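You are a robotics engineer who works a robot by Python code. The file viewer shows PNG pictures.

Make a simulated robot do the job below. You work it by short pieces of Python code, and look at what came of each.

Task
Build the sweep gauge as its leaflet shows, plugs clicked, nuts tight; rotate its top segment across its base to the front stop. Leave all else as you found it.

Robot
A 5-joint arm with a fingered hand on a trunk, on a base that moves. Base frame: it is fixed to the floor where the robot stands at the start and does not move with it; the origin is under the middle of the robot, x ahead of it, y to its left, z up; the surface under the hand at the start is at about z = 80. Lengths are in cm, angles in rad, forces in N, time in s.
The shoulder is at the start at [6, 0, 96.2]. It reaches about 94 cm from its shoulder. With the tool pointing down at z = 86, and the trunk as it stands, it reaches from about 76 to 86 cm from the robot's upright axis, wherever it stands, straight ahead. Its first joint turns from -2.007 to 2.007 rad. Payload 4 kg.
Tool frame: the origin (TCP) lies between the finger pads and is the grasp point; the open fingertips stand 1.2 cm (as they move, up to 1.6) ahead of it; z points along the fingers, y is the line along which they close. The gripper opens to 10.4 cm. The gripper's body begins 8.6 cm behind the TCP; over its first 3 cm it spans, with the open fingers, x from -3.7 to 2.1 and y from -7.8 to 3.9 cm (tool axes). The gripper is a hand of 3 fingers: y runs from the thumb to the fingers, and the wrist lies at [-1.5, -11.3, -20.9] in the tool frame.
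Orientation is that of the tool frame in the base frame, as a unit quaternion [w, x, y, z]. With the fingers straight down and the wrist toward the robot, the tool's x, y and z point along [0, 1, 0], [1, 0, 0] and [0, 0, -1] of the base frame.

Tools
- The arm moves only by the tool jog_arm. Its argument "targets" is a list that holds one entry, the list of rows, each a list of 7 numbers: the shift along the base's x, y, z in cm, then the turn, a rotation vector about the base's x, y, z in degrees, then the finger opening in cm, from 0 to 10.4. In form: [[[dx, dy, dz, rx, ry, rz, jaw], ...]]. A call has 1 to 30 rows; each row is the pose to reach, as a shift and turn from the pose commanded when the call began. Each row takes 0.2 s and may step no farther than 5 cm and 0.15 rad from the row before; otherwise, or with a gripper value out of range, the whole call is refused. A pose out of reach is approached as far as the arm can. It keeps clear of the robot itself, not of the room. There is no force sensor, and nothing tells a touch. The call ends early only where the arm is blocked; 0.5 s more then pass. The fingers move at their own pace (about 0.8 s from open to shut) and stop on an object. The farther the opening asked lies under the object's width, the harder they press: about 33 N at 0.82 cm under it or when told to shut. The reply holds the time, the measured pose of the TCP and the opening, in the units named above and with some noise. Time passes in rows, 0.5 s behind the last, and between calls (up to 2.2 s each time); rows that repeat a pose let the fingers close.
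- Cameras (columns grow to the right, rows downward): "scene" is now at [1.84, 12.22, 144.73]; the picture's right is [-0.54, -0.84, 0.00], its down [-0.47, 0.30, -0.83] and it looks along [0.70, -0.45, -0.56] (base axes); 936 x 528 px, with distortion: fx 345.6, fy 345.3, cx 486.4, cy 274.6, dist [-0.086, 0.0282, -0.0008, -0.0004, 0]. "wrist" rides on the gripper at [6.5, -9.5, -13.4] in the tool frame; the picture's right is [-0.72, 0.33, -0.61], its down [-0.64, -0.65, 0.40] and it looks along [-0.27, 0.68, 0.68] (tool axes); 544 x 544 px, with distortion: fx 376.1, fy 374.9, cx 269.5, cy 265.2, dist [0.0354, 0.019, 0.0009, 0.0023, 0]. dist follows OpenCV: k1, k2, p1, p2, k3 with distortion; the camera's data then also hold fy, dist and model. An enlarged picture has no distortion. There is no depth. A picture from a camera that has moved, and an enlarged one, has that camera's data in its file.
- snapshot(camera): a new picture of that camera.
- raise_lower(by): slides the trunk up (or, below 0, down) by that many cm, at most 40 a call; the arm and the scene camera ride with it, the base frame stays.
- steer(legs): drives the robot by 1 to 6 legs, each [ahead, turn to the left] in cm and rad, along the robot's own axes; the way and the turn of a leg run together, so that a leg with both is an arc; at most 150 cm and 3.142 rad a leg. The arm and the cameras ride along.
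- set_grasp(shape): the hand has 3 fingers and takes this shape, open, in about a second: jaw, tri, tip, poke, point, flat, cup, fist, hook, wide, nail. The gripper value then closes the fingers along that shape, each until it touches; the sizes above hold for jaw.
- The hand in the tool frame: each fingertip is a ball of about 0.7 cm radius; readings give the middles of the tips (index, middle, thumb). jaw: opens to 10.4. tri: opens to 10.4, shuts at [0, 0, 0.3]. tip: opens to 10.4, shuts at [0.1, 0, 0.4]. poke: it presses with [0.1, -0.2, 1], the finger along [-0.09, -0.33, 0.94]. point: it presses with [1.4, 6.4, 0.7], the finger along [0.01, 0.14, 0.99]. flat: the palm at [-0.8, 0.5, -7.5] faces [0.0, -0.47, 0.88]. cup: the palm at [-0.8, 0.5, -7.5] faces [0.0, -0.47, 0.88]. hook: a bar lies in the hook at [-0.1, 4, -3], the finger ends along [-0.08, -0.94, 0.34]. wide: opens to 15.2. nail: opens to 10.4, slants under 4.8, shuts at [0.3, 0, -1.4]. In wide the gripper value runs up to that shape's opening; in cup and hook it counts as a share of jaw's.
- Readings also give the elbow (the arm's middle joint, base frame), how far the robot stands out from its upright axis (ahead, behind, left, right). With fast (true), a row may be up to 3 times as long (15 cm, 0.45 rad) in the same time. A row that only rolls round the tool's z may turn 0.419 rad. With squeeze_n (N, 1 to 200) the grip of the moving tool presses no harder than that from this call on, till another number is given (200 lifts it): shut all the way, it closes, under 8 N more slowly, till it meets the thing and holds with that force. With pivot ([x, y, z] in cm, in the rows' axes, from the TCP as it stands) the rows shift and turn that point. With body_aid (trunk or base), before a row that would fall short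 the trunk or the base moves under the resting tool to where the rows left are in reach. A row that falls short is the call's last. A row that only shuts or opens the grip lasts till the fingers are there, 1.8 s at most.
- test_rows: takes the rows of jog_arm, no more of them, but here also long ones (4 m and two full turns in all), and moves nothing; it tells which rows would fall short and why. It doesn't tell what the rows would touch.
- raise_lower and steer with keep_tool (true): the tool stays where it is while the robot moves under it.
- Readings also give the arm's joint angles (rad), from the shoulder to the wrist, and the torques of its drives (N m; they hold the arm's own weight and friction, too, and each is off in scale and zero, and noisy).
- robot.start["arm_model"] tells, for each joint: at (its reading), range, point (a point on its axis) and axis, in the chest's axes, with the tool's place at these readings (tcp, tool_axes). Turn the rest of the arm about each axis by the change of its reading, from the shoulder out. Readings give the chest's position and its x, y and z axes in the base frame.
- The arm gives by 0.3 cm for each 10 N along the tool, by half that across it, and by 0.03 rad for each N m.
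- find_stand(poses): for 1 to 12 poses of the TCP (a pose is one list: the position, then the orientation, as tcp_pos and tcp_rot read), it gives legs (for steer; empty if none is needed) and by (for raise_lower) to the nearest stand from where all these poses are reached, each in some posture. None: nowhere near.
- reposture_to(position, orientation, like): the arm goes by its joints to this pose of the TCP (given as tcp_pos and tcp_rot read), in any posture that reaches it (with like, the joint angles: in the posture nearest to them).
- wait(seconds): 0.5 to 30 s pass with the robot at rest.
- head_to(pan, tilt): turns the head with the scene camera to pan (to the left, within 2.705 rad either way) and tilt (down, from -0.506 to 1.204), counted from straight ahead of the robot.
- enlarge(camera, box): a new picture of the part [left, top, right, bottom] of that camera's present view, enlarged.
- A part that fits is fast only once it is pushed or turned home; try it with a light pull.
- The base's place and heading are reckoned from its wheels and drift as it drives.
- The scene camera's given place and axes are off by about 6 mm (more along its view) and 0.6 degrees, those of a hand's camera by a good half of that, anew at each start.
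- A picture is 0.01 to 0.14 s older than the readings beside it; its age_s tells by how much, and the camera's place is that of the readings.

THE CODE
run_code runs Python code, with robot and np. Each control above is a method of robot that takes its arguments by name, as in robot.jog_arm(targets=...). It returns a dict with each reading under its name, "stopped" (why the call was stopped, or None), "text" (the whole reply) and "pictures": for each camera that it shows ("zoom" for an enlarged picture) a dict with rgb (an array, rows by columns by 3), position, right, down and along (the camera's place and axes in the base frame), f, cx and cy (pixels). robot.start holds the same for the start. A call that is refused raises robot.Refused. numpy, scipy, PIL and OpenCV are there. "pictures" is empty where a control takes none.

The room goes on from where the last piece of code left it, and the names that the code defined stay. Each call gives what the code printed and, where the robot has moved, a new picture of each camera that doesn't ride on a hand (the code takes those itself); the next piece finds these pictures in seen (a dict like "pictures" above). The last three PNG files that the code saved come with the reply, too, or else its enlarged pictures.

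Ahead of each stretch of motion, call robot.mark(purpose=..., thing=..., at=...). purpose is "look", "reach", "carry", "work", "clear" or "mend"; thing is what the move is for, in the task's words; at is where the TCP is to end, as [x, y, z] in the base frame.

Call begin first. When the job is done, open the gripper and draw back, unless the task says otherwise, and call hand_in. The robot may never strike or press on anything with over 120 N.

Request:
begin()

```text
The code runs in /workdir/runs/start0.
t: 0.0
tcp_pos: [66.03, 0.68, 108.04]
tcp_rot: [0.002, 0.709, 0.705, -0.003]
grip_width: 10.36
shape: jaw
fingertips: [[0.68, 5.85, 0.3], [-1.04, 5.91, 0.43], [-0.04, -5.9, 0.2]]
joint angles: [0.016, 0.283, 0.0, 1.358, 0.0, 0.855, -0.012]
joint torques: [-0.22, -20.86, -0.12, -5.34, -0.03, -0.63, 0.0]
elbow: [19.01, 0.2, 127.79]
trunk travel left (down, up): [-47.5, 51.5]
robot x, y, heading: [-0.03, 0.21, 0.004]
stands out: [73.6, 28.6, 32.6, 32.6]
chest position: [-0.02, -0.03, 96.21]
chest axes: [[1.0, 0.0, 0.0], [0.0, 1.0, -0.0001], [0.0, 0.0001, 1.0]]
head pan, tilt: [-0.574, 0.595]
at 0 s; pictures: scene
```

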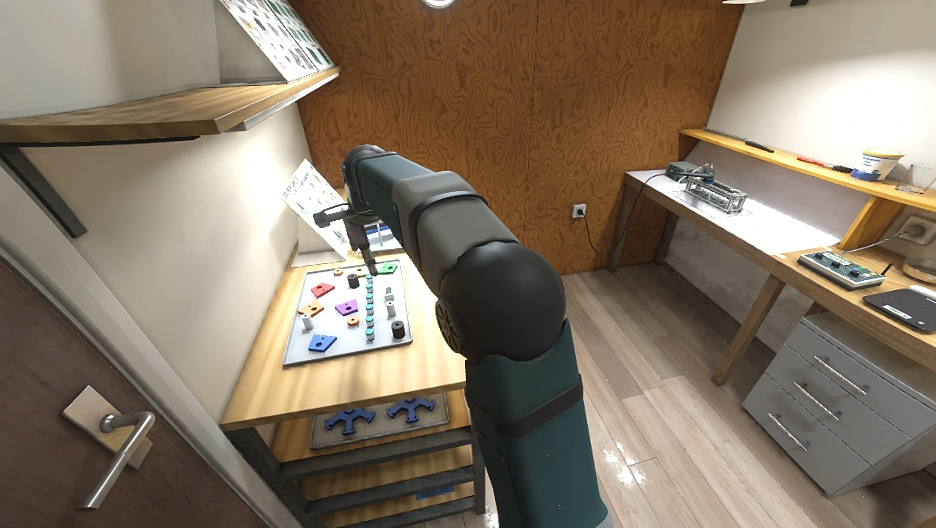

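```python
print(robot.start.keys())
for k,v in robot.start.items():
    if k not in('pictures',): print(k,v)
import PIL.Image as I
def save(p,n): I.fromarray(np.asarray(p['rgb']).astype('uint8')).save(n)
r=robot.enlarge(camera='scene',box=[270,240,430,380]); save(r['pictures']['zoom'],'z1.png')
print({k:(v if k!='rgb' else v.shape) for k,v in r['pictures']['zoom'].items()})
r=robot.enlarge(camera='scene',box=[265,150,405,270]); save(r['pictures']['zoom'],'z2.png')
r=robot.snapshot(camera='wrist'); save(r['pictures']['wrist'],'w.png')
print({k:(v if k!='rgb' else v.shape) for k,v in r['pictures']['wrist'].items()})
```

```text
dict_keys(['stopped', 'text', 't', 'tcp_pos', 'tcp_rot', 'grip_width', 'shape', 'fingertips', 'joint angles', 'joint torques', 'elbow', 'trunk travel left (down, up)', 'robot x, y, heading', 'stands out', 'chest position', 'chest axes', 'head pan, tilt', 'pictures', 'arm_model'])
stopped None
text t: 0.0
tcp_pos: [66.03, 0.68, 108.04]
tcp_rot: [0.002, 0.709, 0.705, -0.003]
grip_width: 10.36
shape: jaw
fingertips: [[0.68, 5.85, 0.3], [-1.04, 5.91, 0.43], [-0.04, -5.9, 0.2]]
joint angles: [0.016, 0.283, 0.0, 1.358, 0.0, 0.855, -0.012]
joint torques: [-0.22, -20.86, -0.12, -5.34, -0.03, -0.63, 0.0]
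elbow: [19.01, 0.2, 127.79]
trunk travel left (down, up): [-47.5, 51.5]
robot x, y, heading: [-0.03, 0.21, 0.004]
stands out: [73.6, 28.6, 32.6, 32.6]
chest position: [-0.02, -0.03, 96.21]
chest axes: [[1.0, 0.0, 0.0], [0.0, 1.0, -0.0001], [0.0, 0.0001, 1.0]]
head pan, tilt: [-0.574, 0.595]
t 0.0
tcp_pos [66.03, 0.68, 108.04]
tcp_rot [0.002, 0.709, 0.705, -0.003]
grip_width 10.36
shape jaw
fingertips [[0.68, 5.85, 0.3], [-1.04, 5.91, 0.43], [-0.04, -5.9, 0.2]]
joint angles [0.016, 0.283, 0.0, 1.358, 0.0, 0.855, -0.012]
joint torques [-0.22, -20.86, -0.12, -5.34, -0.03, -0.63, 0.0]
elbow [19.01, 0.2, 127.79]
trunk travel left (down, up) [-47.5, 51.5]
robot x, y, heading [-0.03, 0.21, 0.004]
stands out [73.6, 28.6, 32.6, 32.6]
chest position [-0.02, -0.03, 96.21]
chest axes [[1.0, 0.0, 0.0], [0.0, 1.0, -0.0001], [0.0, 0.0001, 1.0]]
head pan, tilt [-0.574, 0.595]
arm_model {'at': [0.01501, 0.28222, 0.0, 1.35822, 0.0, 0.85539, -0.01222], 'range': [[-1.95477, 1.95477], [-0.31416, 2.70526], [0.0, 0.0], [0.03491, 2.56563], [0.0, 0.0], [-2.00713, 2.00713], [-3.00197, 3.00197]], 'point': [[6.0, -0.01, -9.99], [6.0, -0.01, 0.01], [8.83, -0.05, 9.79], [19.03, -0.21, 31.56], [30.61, -0.38, 34.5], [54.67, -0.74, 32.82], [58.88, -0.8, 27.23]], 'axis': [[0.0, 0.0001, -1.0], [0.015, 0.9999, 0.0001], [0.0, 0.0, 0.0], [0.015, 0.9999, 0.0001], [0.0, 0.0, 0.0], [0.015, 0.9999, 0.0001], [0.6017, -0.009, -0.7986]], 'slides': [False, False, False, False, False, False, False], 'tcp': [66.02, 0.56, 11.89], 'tool_axes': [[0.0052, 1.0, -0.0073], [1.0, -0.0052, -0.0001], [-0.0001, -0.0073, -1.0]]}
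{'position': array([  1.84,  12.22, 144.73]), 'right': array([-5.434e-01, -8.394e-01,  1.000e-04]), 'down': array([-0.4704,  0.3045, -0.8282]), 'along': array([ 0.6952, -0.4501, -0.5604]), 'f': 1249.7, 'cx': 976.4, 'cy': 128.8, 'age_s': 0.044, 'rgb': (526, 936, 3)}
{'position': array([ 56.41,   7.2 , 121.39]), 'right': array([ 0.3234, -0.7158,  0.6189]), 'down': array([-0.6556, -0.641 , -0.3989]), 'along': array([ 0.6823, -0.2767, -0.6767]), 'f': 376.1, 'cx': 269.5, 'cy': 265.2, 'fy': 374.9, 'dist': array([0.0354, 0.019 , 0.0009, 0.0023, 0.    ]), 'model': 'radial', 'age_s': 0.018, 'rgb': (544, 544, 3)}
at 0 s; pictures: z1.png, z2.png, w.png
```

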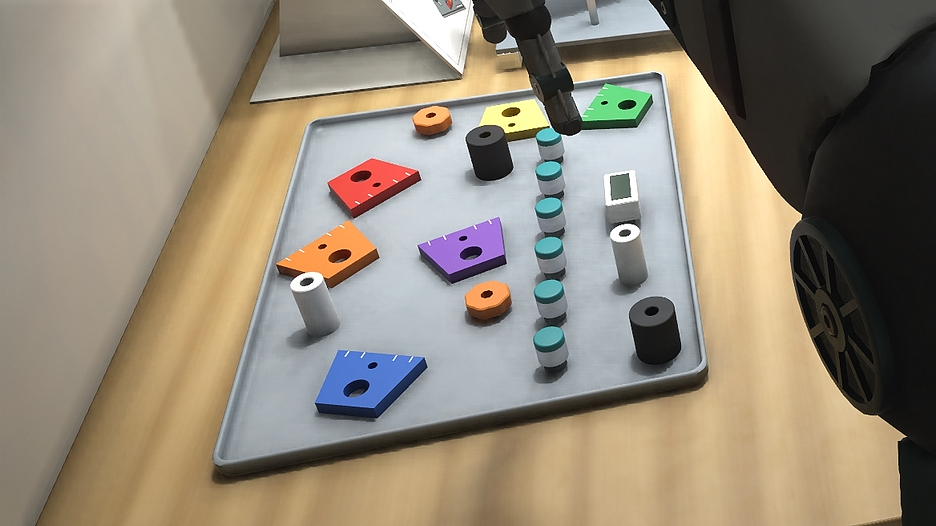

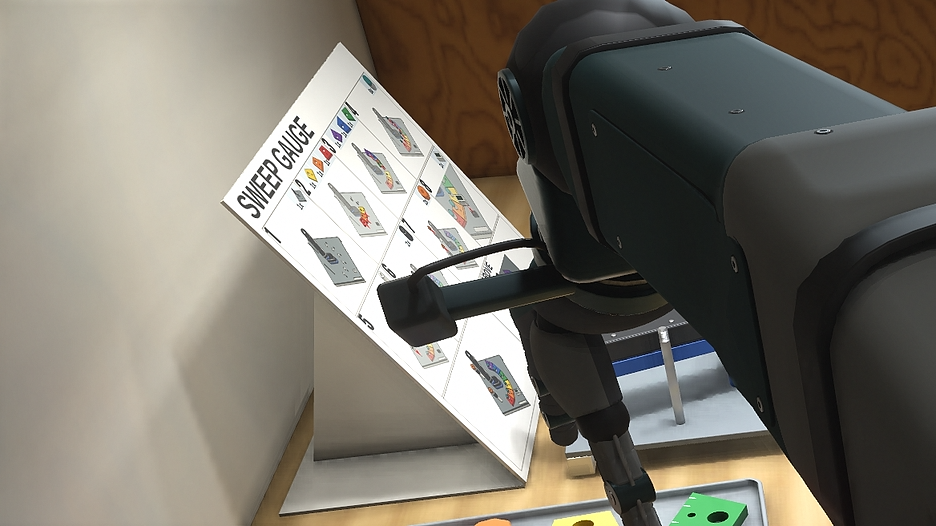

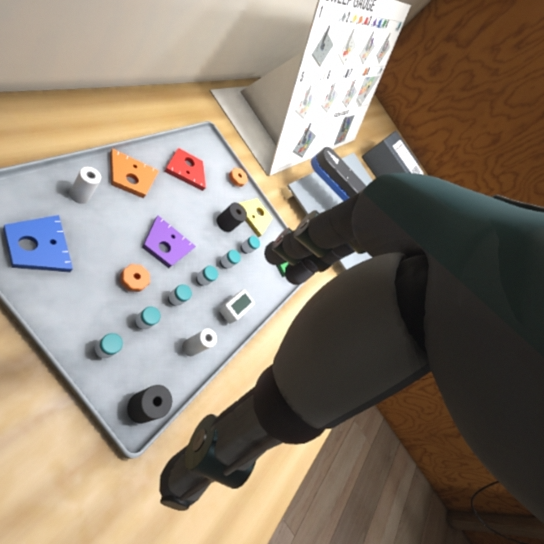

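```python
r=robot.enlarge(camera='wrist',box=[260,0,420,180]); save(r['pictures']['zoom'],'z1.png'); print(r['pictures']['zoom']['rgb'].shape)
r=robot.enlarge(camera='scene',box=[278,155,358,255]); save(r['pictures']['zoom'],'z2.png')
r=robot.enlarge(camera='wrist',box=[270,110,440,280]); save(r['pictures']['zoom'],'z3.png')
```

```text
(544, 544, 3)
at 0 s; pictures: z1.png, z2.png, z3.png
```

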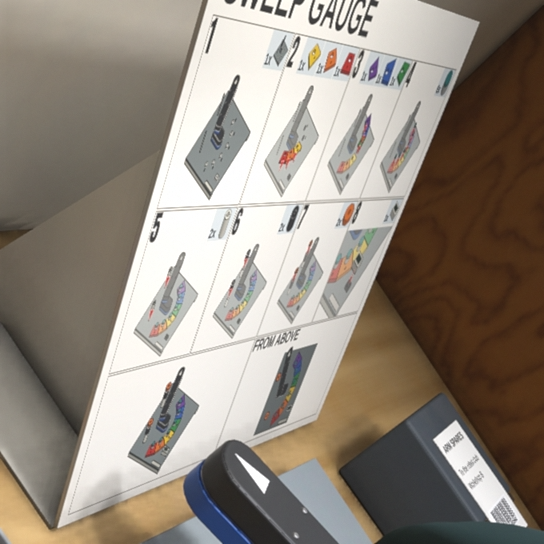

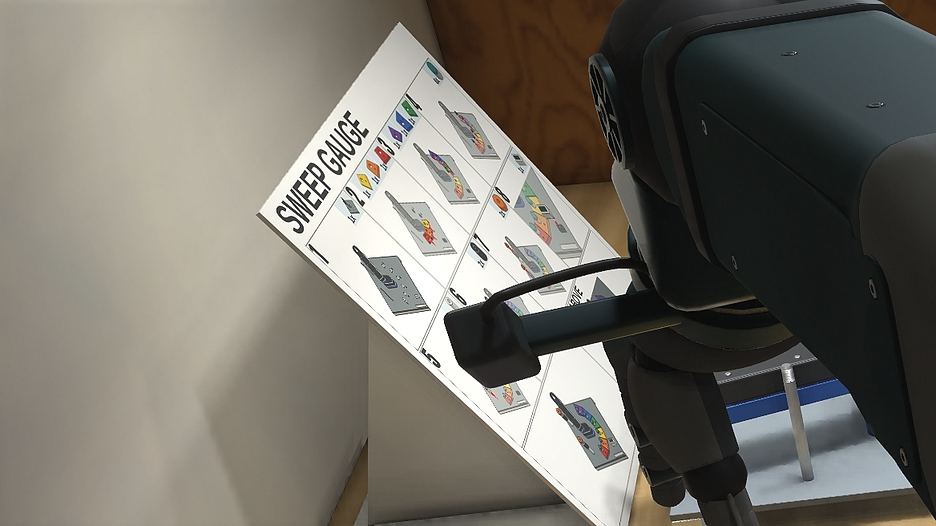

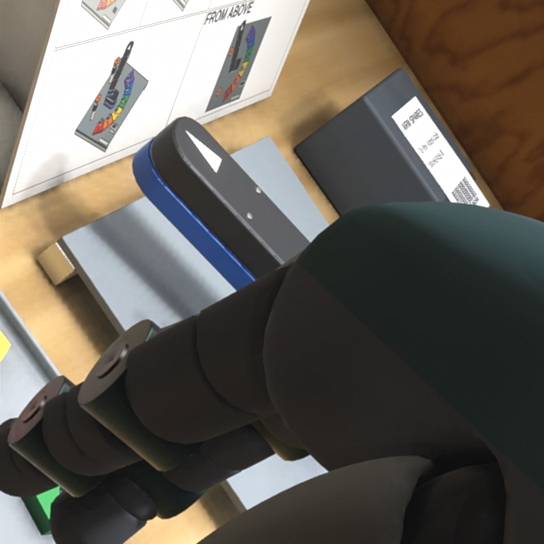

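```python
import cv2
from scipy.spatial.transform import Rotation as R
np.set_printoptions(precision=2,suppress=True,linewidth=160)
def Kd(p):
    K=np.array([[p['f'],0,p['cx']],[0,p.get('fy',p['f']),p['cy']],[0,0,1.]])
    d=np.array(p['dist'],float) if 'dist' in p else np.zeros(5)
    return K,d
def Rc(p):
    M=np.array([p['right'],p['down'],p['along']],float).T
    u,s,vt=np.linalg.svd(M); return u@vt
def ray(p,uv):
    K,d=Kd(p)
    n=cv2.undistortPointsIter(np.array(uv,float).reshape(-1,1,2),K,d,None,None,(3,100,1e-9)).reshape(-1,2)
    v=np.c_[n,np.ones(len(n))]@Rc(p).T
    return v/np.linalg.norm(v,axis=1)[:,None]
def onz(p,uv,z):
    v=ray(p,uv); o=np.array(p['position'],float)
    return o+v*((np.array(z)-o[2])/v[:,2]).reshape(-1,1)
def proj(p,X):
    K,d=Kd(p); X=(np.array(X,float).reshape(-1,3)-np.array(p['position']))@Rc(p)
    return cv2.projectPoints(X,np.zeros(3),np.zeros(3),K,d)[0].reshape(-1,2)
def tri(obs):
    A=np.zeros((3,3));b=np.zeros(3);L=[]
    for p,uv in obs:
        v=ray(p,[uv])[0];o=np.array(p['position'],float);M=np.eye(3)-np.outer(v,v);A+=M;b+=M@o;L.append((M,o))
    x=np.linalg.solve(A,b); return x,[np.linalg.norm(M@(x-o)) for M,o in L]
s0=robot.start['pictures']['scene']
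print({k:v for k,v in s0.items() if k!='rgb'})
w0=robot.snapshot(camera='wrist')['pictures']['wrist']
print('table',onz(s0,[[220,424],[463,385],[298,245],[345,187]],80))
print('tray',onz(s0,[[283,367],[412,342],[305,273],[400,260]],80.5))
print('leaflet foot',onz(s0,[[290,266],[346,260]],80))
print(onz(w0,[[211,89],[269,175],[211,122],[130,457]],80))
print('tri tray corner',tri([(s0,[305,273]),(w0,[211,122])]),tri([(s0,[412,342]),(w0,[130,457])]))
print('leaflet foot',tri([(s0,[290,266]),(w0,[211,89])]),tri([(s0,[346,260]),(w0,[269,175])]))
print('leaflet top right',tri([(s0,[305,159]),(w0,[410,5])]))
```

```text
{'position': array([  1.84,  12.22, 144.73]), 'right': array([-0.54, -0.84,  0.  ]), 'down': array([-0.47,  0.3 , -0.83]), 'along': array([ 0.7 , -0.45, -0.56]), 'f': 345.6, 'cx': 486.4, 'cy': 274.6, 'fy': 345.3, 'dist': array([-0.09,  0.03, -0.  , -0.  ,  0.  ]), 'model': 'radial', 'age_s': 0.044}
table [[ 65.37  37.9   80.  ]
 [ 47.23 -10.81  80.  ]
 [139.8   11.15  80.  ]
 [196.68 -21.21  80.  ]]
tray [[ 74.66  24.    80.5 ]
 [ 65.82  -6.27  80.5 ]
 [115.94  12.1   80.5 ]
 [106.   -18.61  80.5 ]]
leaflet foot [[124.7   16.01  80.  ]
 [117.62  -2.27  80.  ]]
[[122.62  16.6   80.  ]
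 [116.13  -1.46  80.  ]
 [115.15  12.4   80.  ]
 [ 65.18  -5.45  80.  ]]
tri tray corner (array([109.66,  12.01,  83.96]), [np.float64(0.11767069769445267), np.float64(0.11767069769444798)]) (array([64.96, -5.57, 81.21]), [np.float64(0.4725387719150468), np.float64(0.4725387719150476)])
leaflet foot (array([114.83,  15.59,  85.04]), [np.float64(0.18254812607769133), np.float64(0.1825481260776903)]) (array([110.59,  -1.02,  83.88]), [np.float64(0.368686498971949), np.float64(0.36868649897195166)])
leaflet top right (array([168.76,  -2.27, 104.85]), [np.float64(0.17839418255720513), np.float64(0.17839418255719816)])
at 0 s; pictures: none, as the robot has not moved
```

```python
print('front edge',onz(w0,[[270,540],[310,475],[335,432]],80))
print('floor',onz(s0,[[482,513],[563,275],[610,268],[718,384],[742,405],[830,493],[665,262]],0))
def ortho(p,x0,x1,y0,y1,z,s=15,T=None):
    # picture: right=+u , up=+v ; T=(origin,angle)
    us=np.arange(x0,x1,1/s); vs=np.arange(y1,y0,-1/s)
    U,V=np.meshgrid(us,vs)
    if T is None: T=((0,0),0)
    (ox,oy),a=T
    X=np.stack([ox+U*np.cos(a)-V*np.sin(a),oy+U*np.sin(a)+V*np.cos(a),np.full_like(U,z)],-1).reshape(-1,3)
    K,d=Kd(p); Xc=(X-np.array(p['position']))@Rc(p)
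    x=Xc[:,0]/Xc[:,2];y=Xc[:,1]/Xc[:,2];r2=x*x+y*y
    k=1+d[0]*r2+d[1]*r2*r2+d[4]*r2**3
    xd=x*k+2*d[2]*x*y+d[3]*(r2+2*x*x); yd=y*k+d[2]*(r2+2*y*y)+2*d[3]*x*y
    mx=(K[0,0]*xd+K[0,2]).reshape(U.shape).astype('f4'); my=(K[1,1]*yd+K[1,2]).reshape(U.shape).astype('f4')
    mx[(Xc[:,2]<=0).reshape(U.shape)]=-10
    return cv2.remap(np.asarray(p['rgb']).astype('uint8'),mx,my,cv2.INTER_CUBIC)
zt=robot.enlarge(camera='scene',box=[270,255,430,375])['pictures']['zoom']
im=ortho(zt,-25,35,-22,22,81,15,((90,3),np.radians(-17)))
I.fromarray(im).save('o1.png')
im=ortho(w0,-25,75,-35,30,81,9,((90,3),np.radians(-17)))
I.fromarray(im).save('o2.png')
print(robot.test_rows(targets=[[[0,0,-22,0,0,0,10.4],[-10,0,-22,0,0,0,10.4],[-20,0,-22,0,0,0,10.4],[-30,0,-22,0,0,0,10.4]]])['text'])
```

```text
front edge [[ 65.6  -24.44  80.  ]
 [ 74.08 -27.93  80.  ]
 [ 81.34 -30.64  80.  ]]
floor [[  47.5   -15.41    0.  ]
 [ 149.74 -151.92    0.  ]
 [ 136.8  -189.7     0.  ]
 [  29.37 -150.22    0.  ]
 [  15.54 -147.58    0.  ]
 [ -24.47 -134.51    0.  ]
 [ 118.08 -235.14    0.  ]]
would fall short: row 4 (row 4: joint 3 at its end (1 is at the shoulder); short by 6.1 cm and 0.0 rad; the last pose is in reach with the trunk moved by 35.0 cm; with body_aid the robot looks for a place from which the rows are in reach)
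fingertips at the last pose, as now bent (base frame): [[41.8, 1.1, 85.8], [41.9, -0.6, 85.7], [30.1, 0.6, 85.9]]
at 0 s; pictures: scene, o1.png, o2.png
```

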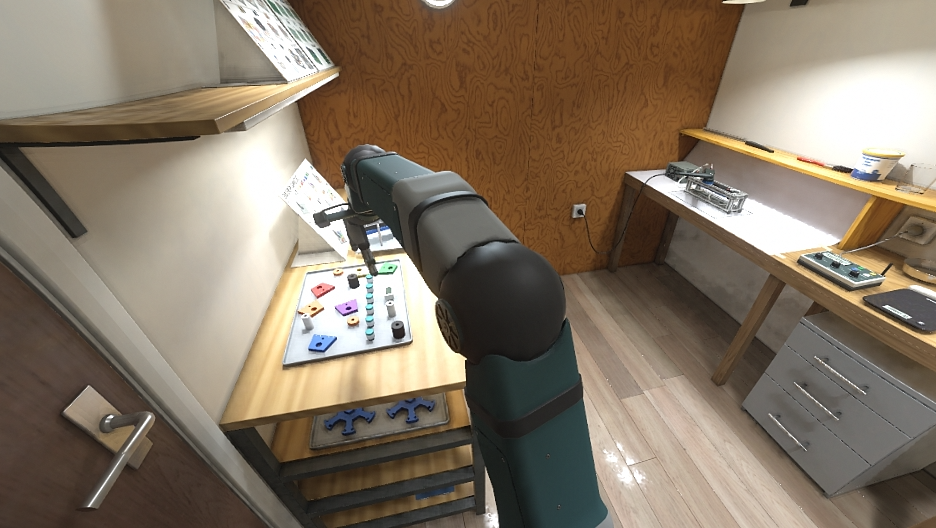

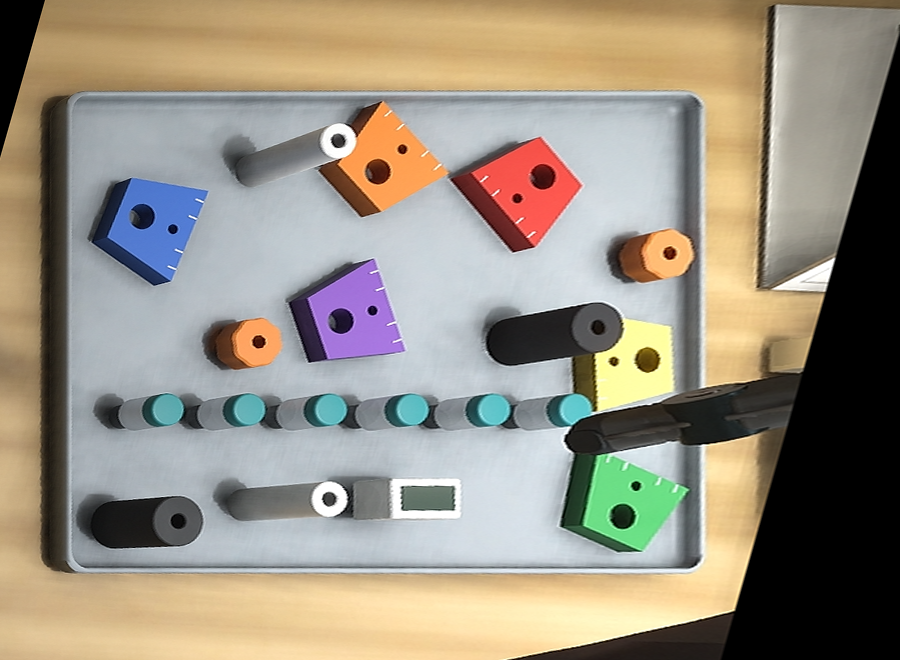

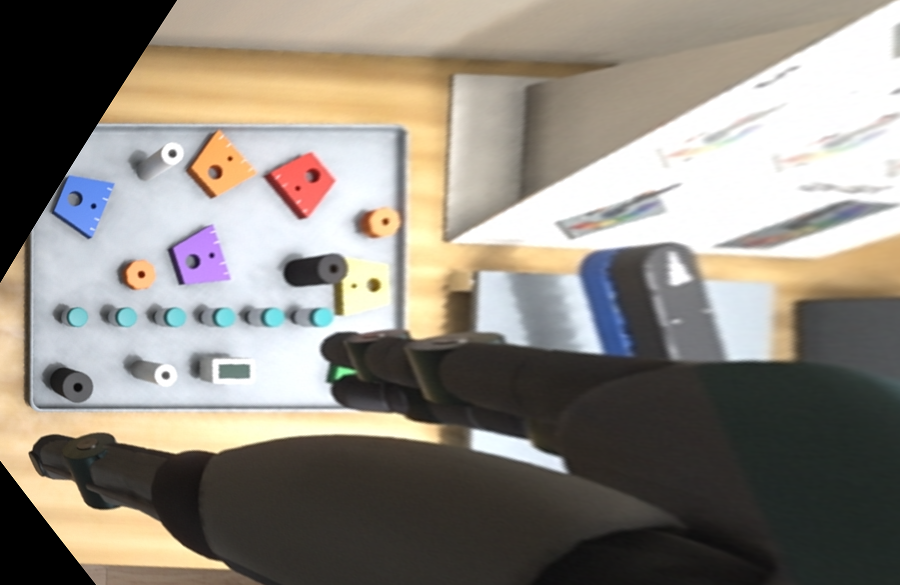

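```python
robot.mark(purpose='look',thing='leaflet and sweep gauge base',at=[151,-68,108])
r=robot.steer(legs=[[0,-1.431],[26,0],[62.4,1.134],[15,0],[30,0.436]])
print(r['text'])
r=robot.head_to(pan=0.95,tilt=0.70)
print(r['text'])
```

```text
t: 11.3
tcp_pos: [149.86, -67.81, 107.96]
tcp_rot: [0.003, 0.663, 0.749, -0.003]
grip_width: 10.36
shape: jaw
fingertips: [[0.68, 5.85, 0.3], [-1.04, 5.91, 0.43], [-0.04, -5.9, 0.2]]
joint angles: [0.016, 0.281, 0.0, 1.36, 0.0, 0.855, -0.012]
joint torques: [-0.41, -20.61, -0.11, -5.43, -0.02, -0.6, 0.0]
elbow: [103.39, -74.57, 127.54]
trunk travel left (down, up): [-47.5, 51.5]
robot x, y, heading: [84.21, -76.71, 0.125]
stands out: [73.7, 28.6, 32.6, 32.6]
chest position: [84.47, -76.85, 96.19]
chest axes: [[0.9919, 0.1272, -0.0004], [-0.1272, 0.9919, -0.0002], [0.0004, 0.0002, 1.0]]
head pan, tilt: [-0.574, 0.595]
cut short: leg 3
t: 13.3
tcp_pos: [149.82, -67.81, 107.99]
tcp_rot: [0.003, 0.663, 0.749, -0.003]
grip_width: 10.36
shape: jaw
fingertips: [[0.68, 5.85, 0.3], [-1.04, 5.91, 0.43], [-0.04, -5.9, 0.2]]
joint angles: [0.016, 0.281, 0.0, 1.36, 0.0, 0.855, -0.012]
joint torques: [-0.27, -20.76, -0.11, -5.42, -0.04, -0.62, -0.01]
elbow: [103.39, -74.57, 127.54]
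trunk travel left (down, up): [-47.5, 51.5]
robot x, y, heading: [84.21, -76.71, 0.125]
stands out: [73.6, 28.6, 32.6, 32.6]
chest position: [84.44, -76.86, 96.19]
chest axes: [[0.9919, 0.1274, 0.0], [-0.1274, 0.9919, -0.0001], [0.0, 0.0001, 1.0]]
head pan, tilt: [0.948, 0.7]
at 13 s; pictures: scene
```

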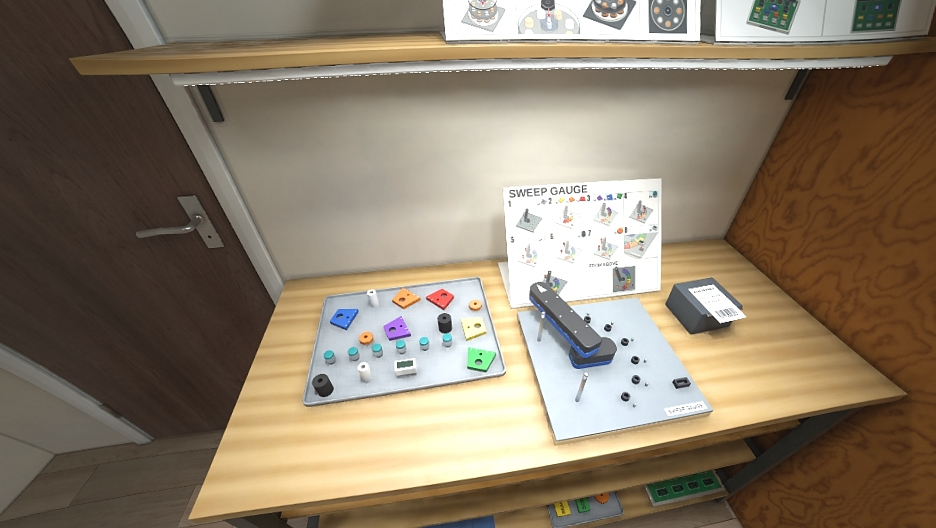

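```python
s1=seen['scene']
print({k:v for k,v in s1.items() if k!='rgb'})
def zoom(cam,box,n=None):
    p=robot.enlarge(camera=cam,box=[int(b) for b in box])['pictures']['zoom']
    if n: save(p,n)
    return p
la=zoom('scene',[500,180,660,270],'z1.png')
lb=zoom('scene',[505,225,665,315],'z2.png')
g1=zoom('scene',[480,270,760,445],'z3.png')
```

```text
{'position': array([ 80.51, -52.49, 143.78]), 'right': array([ 0.88, -0.47,  0.  ]), 'down': array([-0.31, -0.57, -0.77]), 'along': array([ 0.36,  0.67, -0.64]), 'f': 345.6, 'cx': 486.4, 'cy': 274.6, 'fy': 345.3, 'dist': array([-0.09,  0.03, -0.  , -0.  ,  0.  ]), 'model': 'radial', 'age_s': 0.031}
at 13 s; pictures: z1.png, z2.png, z3.png
```

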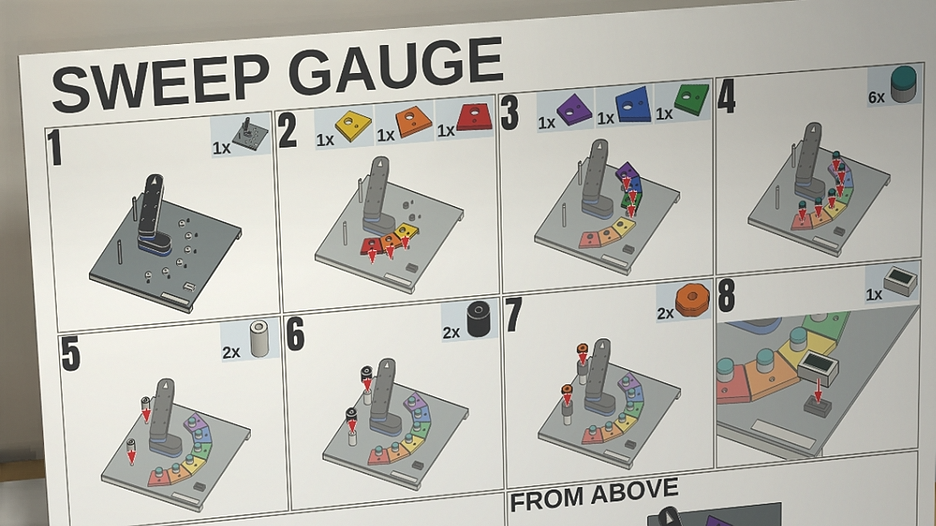

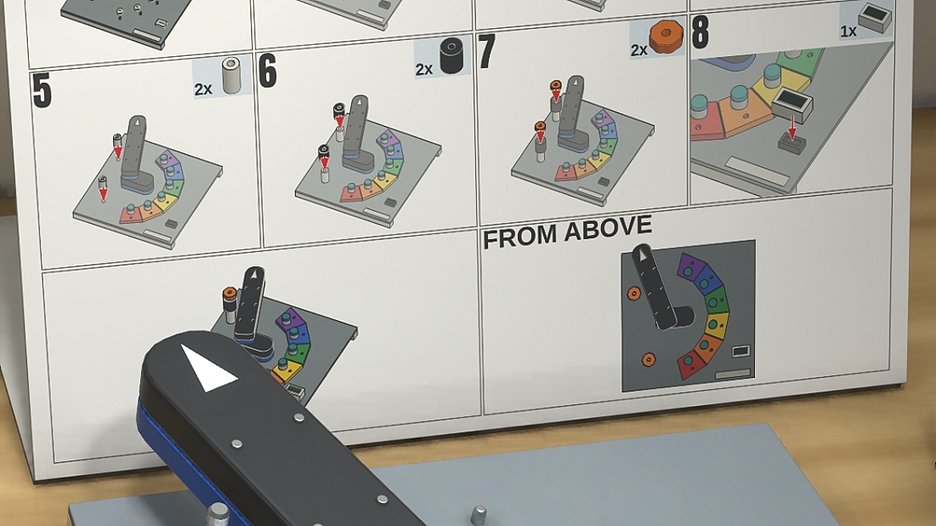

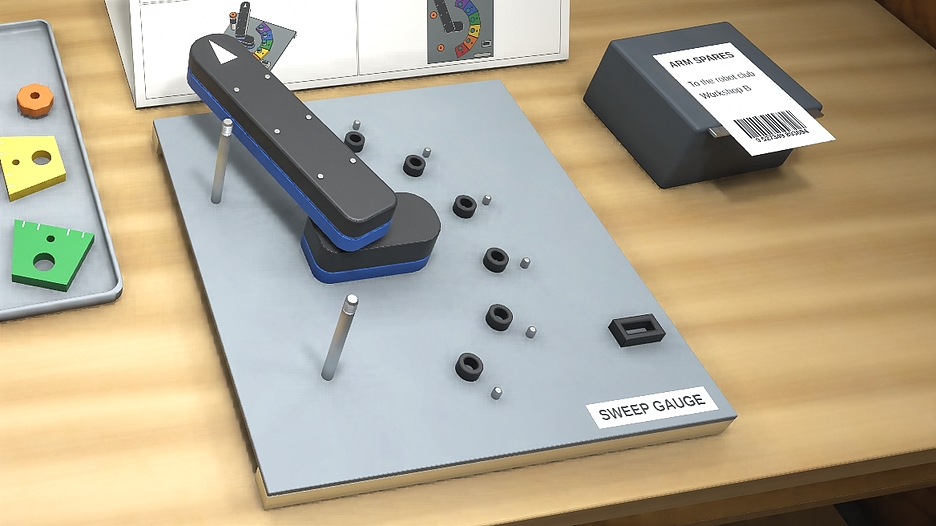

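```python
TT=((90,3),np.radians(-17))
a=zoom('scene',[555,195,625,235],'z1.png')
b=zoom('scene',[600,258,660,298],'z2.png')
gz=zoom('scene',[505,275,725,445])
im=ortho(gz,20,65,-30,10,82.5,20,TT); I.fromarray(im).save('o1.png')
```

```text
at 13 s; pictures: z1.png, z2.png, o1.png
```

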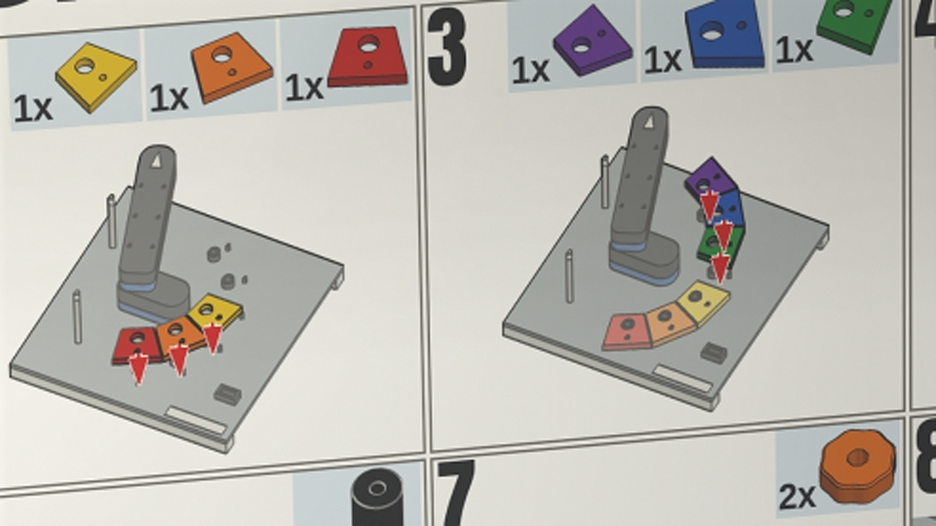

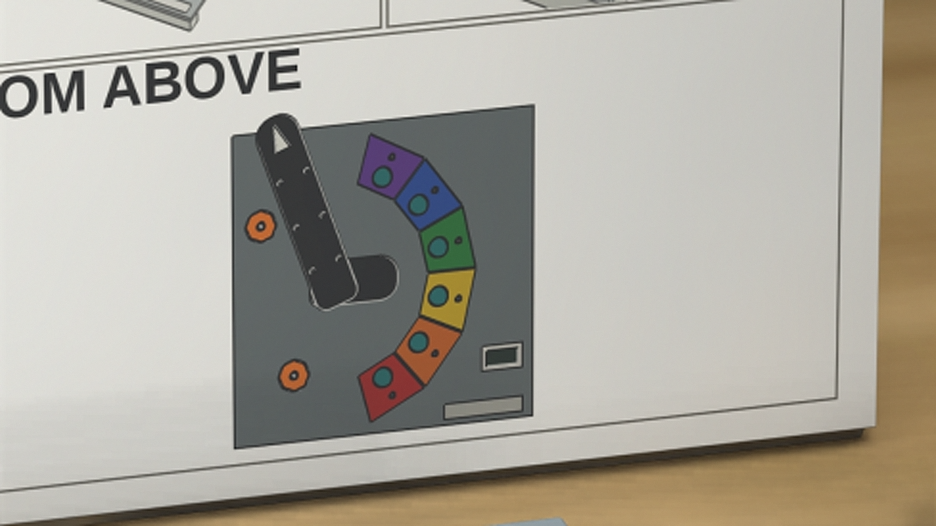

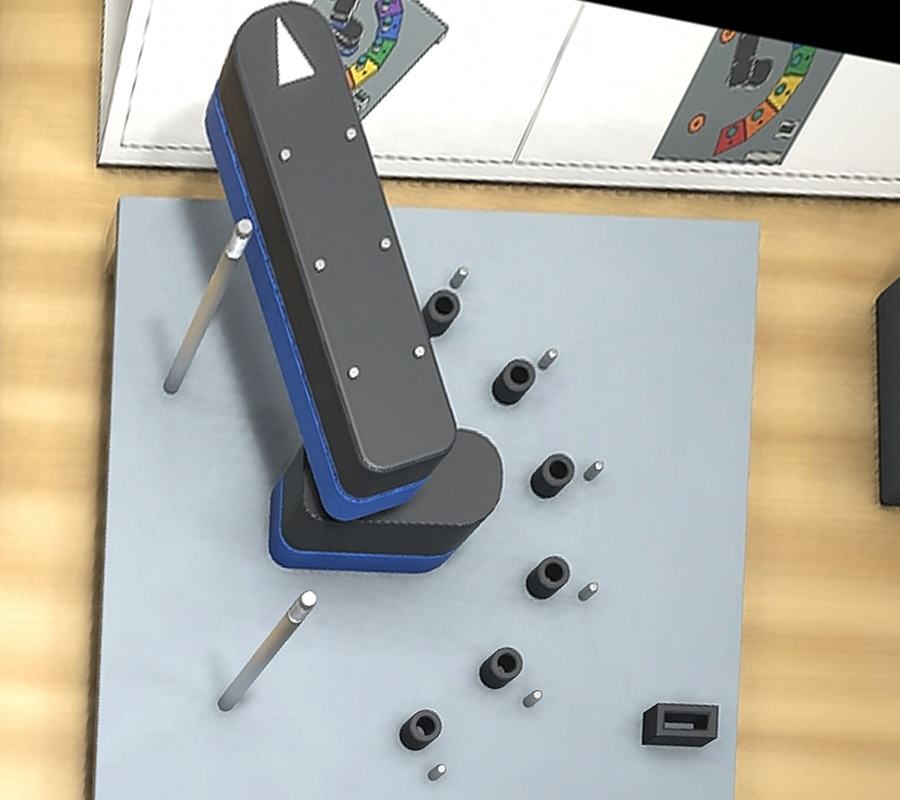

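```python
ta=zoom('scene',[300,325,450,410],'z1.png')
tb=zoom('scene',[365,280,515,380],'z2.png')
gb=zoom('scene',[560,335,715,425],'z3.png')
```

```text
at 13 s; pictures: z1.png, z2.png, z3.png
```

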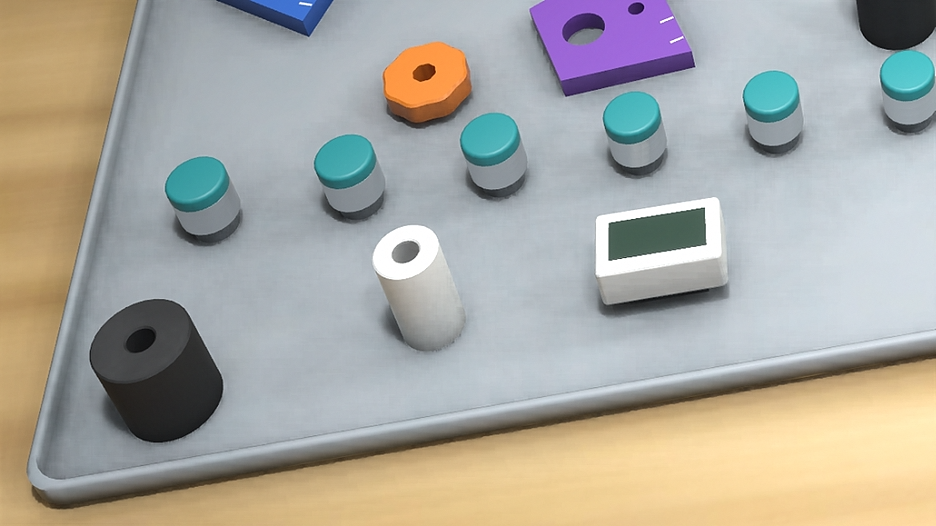

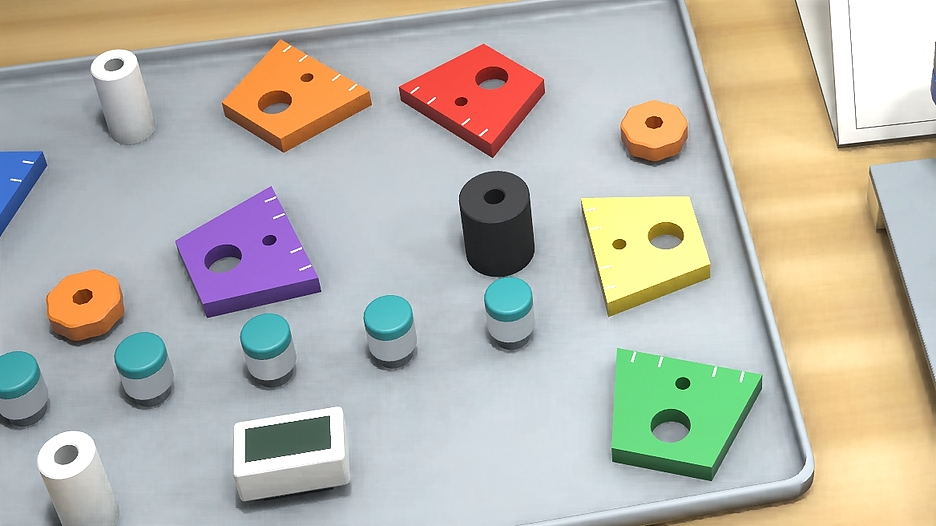

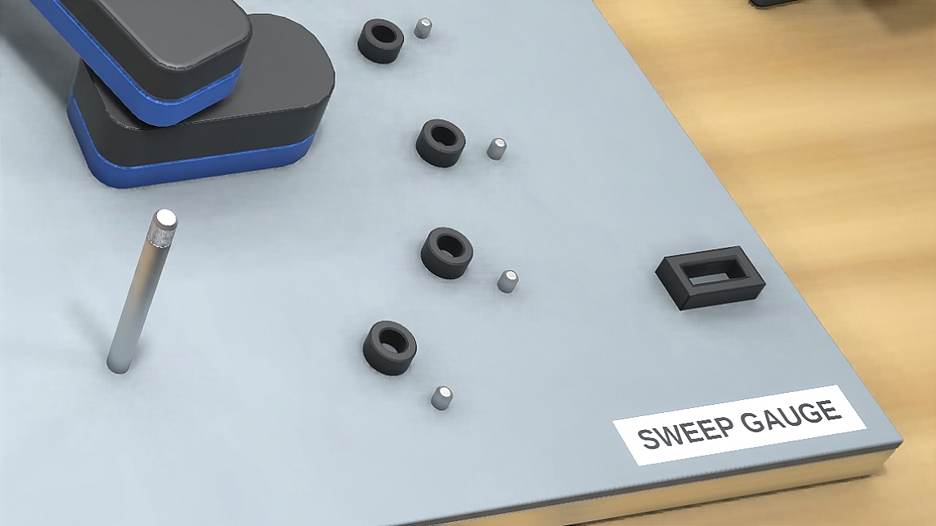

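```python
def toT(X,T=TT):
    (ox,oy),a=T; X=np.array(X,float).reshape(-1,3).copy(); d=X[:,:2]-[ox,oy]
    X[:,0]=d[:,0]*np.cos(a)+d[:,1]*np.sin(a); X[:,1]=-d[:,0]*np.sin(a)+d[:,1]*np.cos(a); return X
print('table',toT(onz(s1,[[190,518],[500,467],[905,394],[724,240],[285,280]],80)))
print('tray',toT(onz(s1,[[303,404],[507,373],[481,278],[325,295]],81)))
print('robot',toT([84.44,-76.86,0]))
robot.mark(purpose='look',thing='room between the wheeled base and the table',at=[149.8,-67.8,108])
r=robot.head_to(pan=0.95,tilt=1.2)
```

```text
table [[-36.93 -32.15  80.  ]
 [ 14.09 -33.36  80.  ]
 [101.61 -37.87  80.  ]
 [104.84  20.51  80.  ]
 [-35.48  27.55  80.  ]]
tray [[-22.   -14.89  81.  ]
 [ 19.73 -15.31  81.  ]
 [ 20.06  16.21  81.  ]
 [-22.28  17.5   81.  ]]
robot [[ 18.03 -78.     0.  ]]
at 15 s; pictures: scene
```

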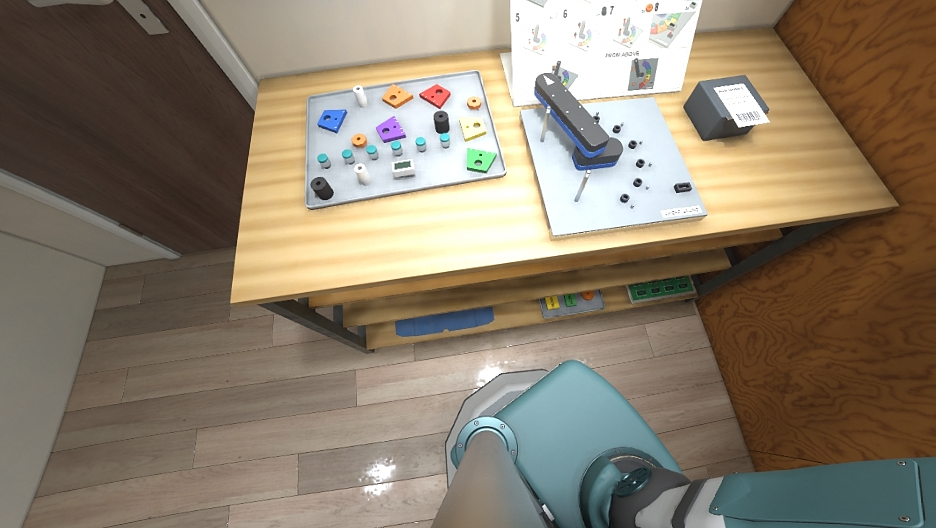

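```python
s2=seen['scene']
print(s2['position'])
def toRob(X,pos=(84.44,-76.86),h=0.1277): return toT(X,(pos,h))
for z in (5,20,35):
    P=toRob(onz(s2,[[445,443],[462,402],[499,374],[545,369]],z)); print(z,P[:,:2].round(1).tolist(),np.hypot(P[:,0],P[:,1]))
for z in (80,86):
    print('chest',z,toRob(onz(s2,[[573,360],[493,415],[680,470]],z))[:,:2].tolist())
print('legs',toT(onz(s2,[[371,352],[695,300]],0)))
print('table',toT(onz(s2,[[231,303],[899,206],[774,28],[259,80]],80)))
zoom('scene',[420,330,720,500],'z1.png')
AM=robot.start['arm_model']
JI=[0,1,3,5,6]
q0=np.array(AM['at'])[JI]; PT=np.array(AM['point'])[JI]; AX=np.array(AM['axis'])[JI]; AX/=np.linalg.norm(AX,axis=1)[:,None]
RNG=np.array(AM['range'])[JI]
T0=np.array(AM['tool_axes']).T; u_,_,v_=np.linalg.svd(T0); T0=u_@v_; P0=np.array(AM['tcp'])
def fk(q,full=False):
    p=P0.copy(); M=T0.copy(); pts=[]
    for i in range(4,-1,-1):
        Q=R.from_rotvec(AX[i]*(q[i]-q0[i])).as_matrix()
        p=PT[i]+Q@(p-PT[i]); M=Q@M; pts=[PT[i]]+[PT[i]+Q@(x-PT[i]) for x in pts]
    return (p,M,np.array(pts)) if full else (p,M)
print('roll axis in tool',T0.T@AX[4],'wrist',T0.T@(PT[3]-P0),'roll pt',T0.T@(PT[4]-P0))
print(fk(np.array([0,0.28,1.358,0.855,0]),True))
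```

```text
[ 79.02 -55.27 140.  ]
5 [[-22.0, 20.6], [-9.0, 28.7], [8.2, 29.0], [23.5, 20.2]] [30.11 30.11 30.1  30.98]
20 [[-19.8, 20.8], [-8.3, 28.0], [7.0, 28.2], [20.6, 20.4]] [28.7  29.2  29.06 28.99]
35 [[-17.7, 20.9], [-7.6, 27.3], [5.8, 27.4], [17.7, 20.6]] [27.39 28.3  28.04 27.16]
chest 80 [[13.850154195734142, 19.565844672728183], [-2.492823156868898, 20.437530322544415], [16.50844458114151, -4.027499788591621]]
chest 86 [[12.202507628559065, 19.819705834804665], [-2.5061719887836666, 20.604222919639273], [14.594968975425704, -1.4143041803831626]]
legs [[-35.19 -29.49   0.  ]
 [103.9  -35.19   0.  ]]
table [[-37.06 -32.33  80.  ]
 [102.11 -38.14  80.  ]
 [105.55  21.17  80.  ]
 [-35.21  27.39  80.  ]]
roll axis in tool [-0.   0.6  0.8] wrist [ -1.51 -11.34 -20.92] roll pt [ -1.51  -7.13 -15.33]
(array([66.01,  1.5 , 12.05]), array([[-0.,  1.,  0.],
       [ 1.,  0.,  0.],
       [ 0.,  0., -1.]]), array([[ 6.  , -0.01, -9.99],
       [ 6.  , -0.01,  0.01],
       [18.96, -0.01, 31.59],
       [54.6 , -0.01, 32.94],
       [58.83, -0.01, 27.36]]))
at 15 s; pictures: z1.png
```

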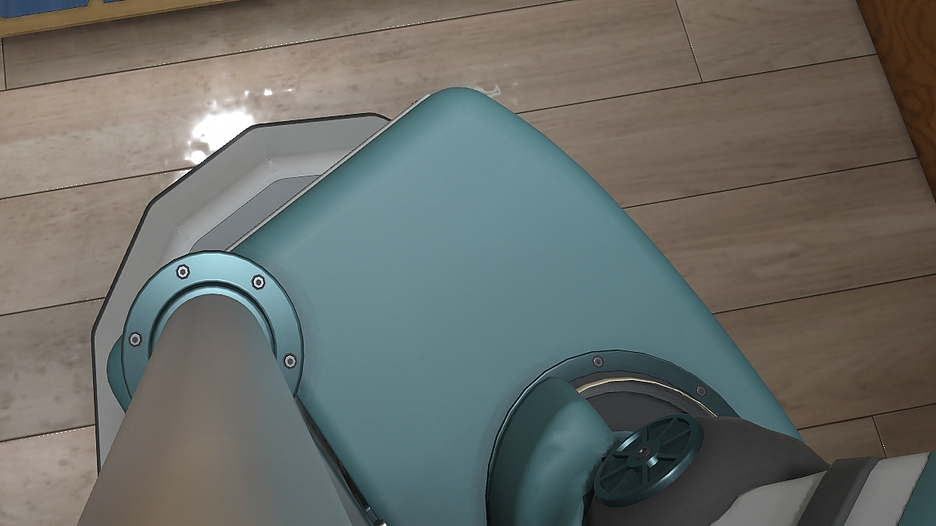

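```python
TG=((89.3,2.2),np.radians(-19.4))
print(toT(onz(s2,[[231,303],[899,206],[774,28],[259,80]],80),TG), toT([84.44,-76.86,0],TG))
t2=zoom('scene',[300,62,510,212]); g2=zoom('scene',[515,60,715,240])
def grid(im,x0,y1,s,step=5):
    im=im.copy();h,w=im.shape[:2]
    for u in np.arange(np.ceil(x0/step)*step,x0+w/s,step):
        x=int((u-x0)*s); cv2.line(im,(x,0),(x,8),(255,0,0),1); cv2.putText(im,'%g'%u,(x+2,20),0,0.4,(255,0,0),1)
    for v in np.arange(np.floor(y1/step)*step,y1-h/s,-step):
        y=int((y1-v)*s); cv2.line(im,(0,y),(8,y),(255,0,0),1); cv2.putText(im,'%g'%v,(10,y+4),0,0.4,(255,0,0),1)
    return im
I.fromarray(grid(ortho(t2,-25,25,-18,20,81.3,20,TG),-25,20,20)).save('o1.png')
I.fromarray(grid(ortho(g2,22,62,-32,8,83.5,20,TG),22,8,20)).save('o2.png')
```

```text
[[-35.28 -32.87  80.  ]
 [104.01 -32.85  80.  ]
 [104.96  26.56  80.  ]
 [-35.93  26.88  80.  ]] [[ 21.68 -76.19   0.  ]]
at 15 s; pictures: o1.png, o2.png
```

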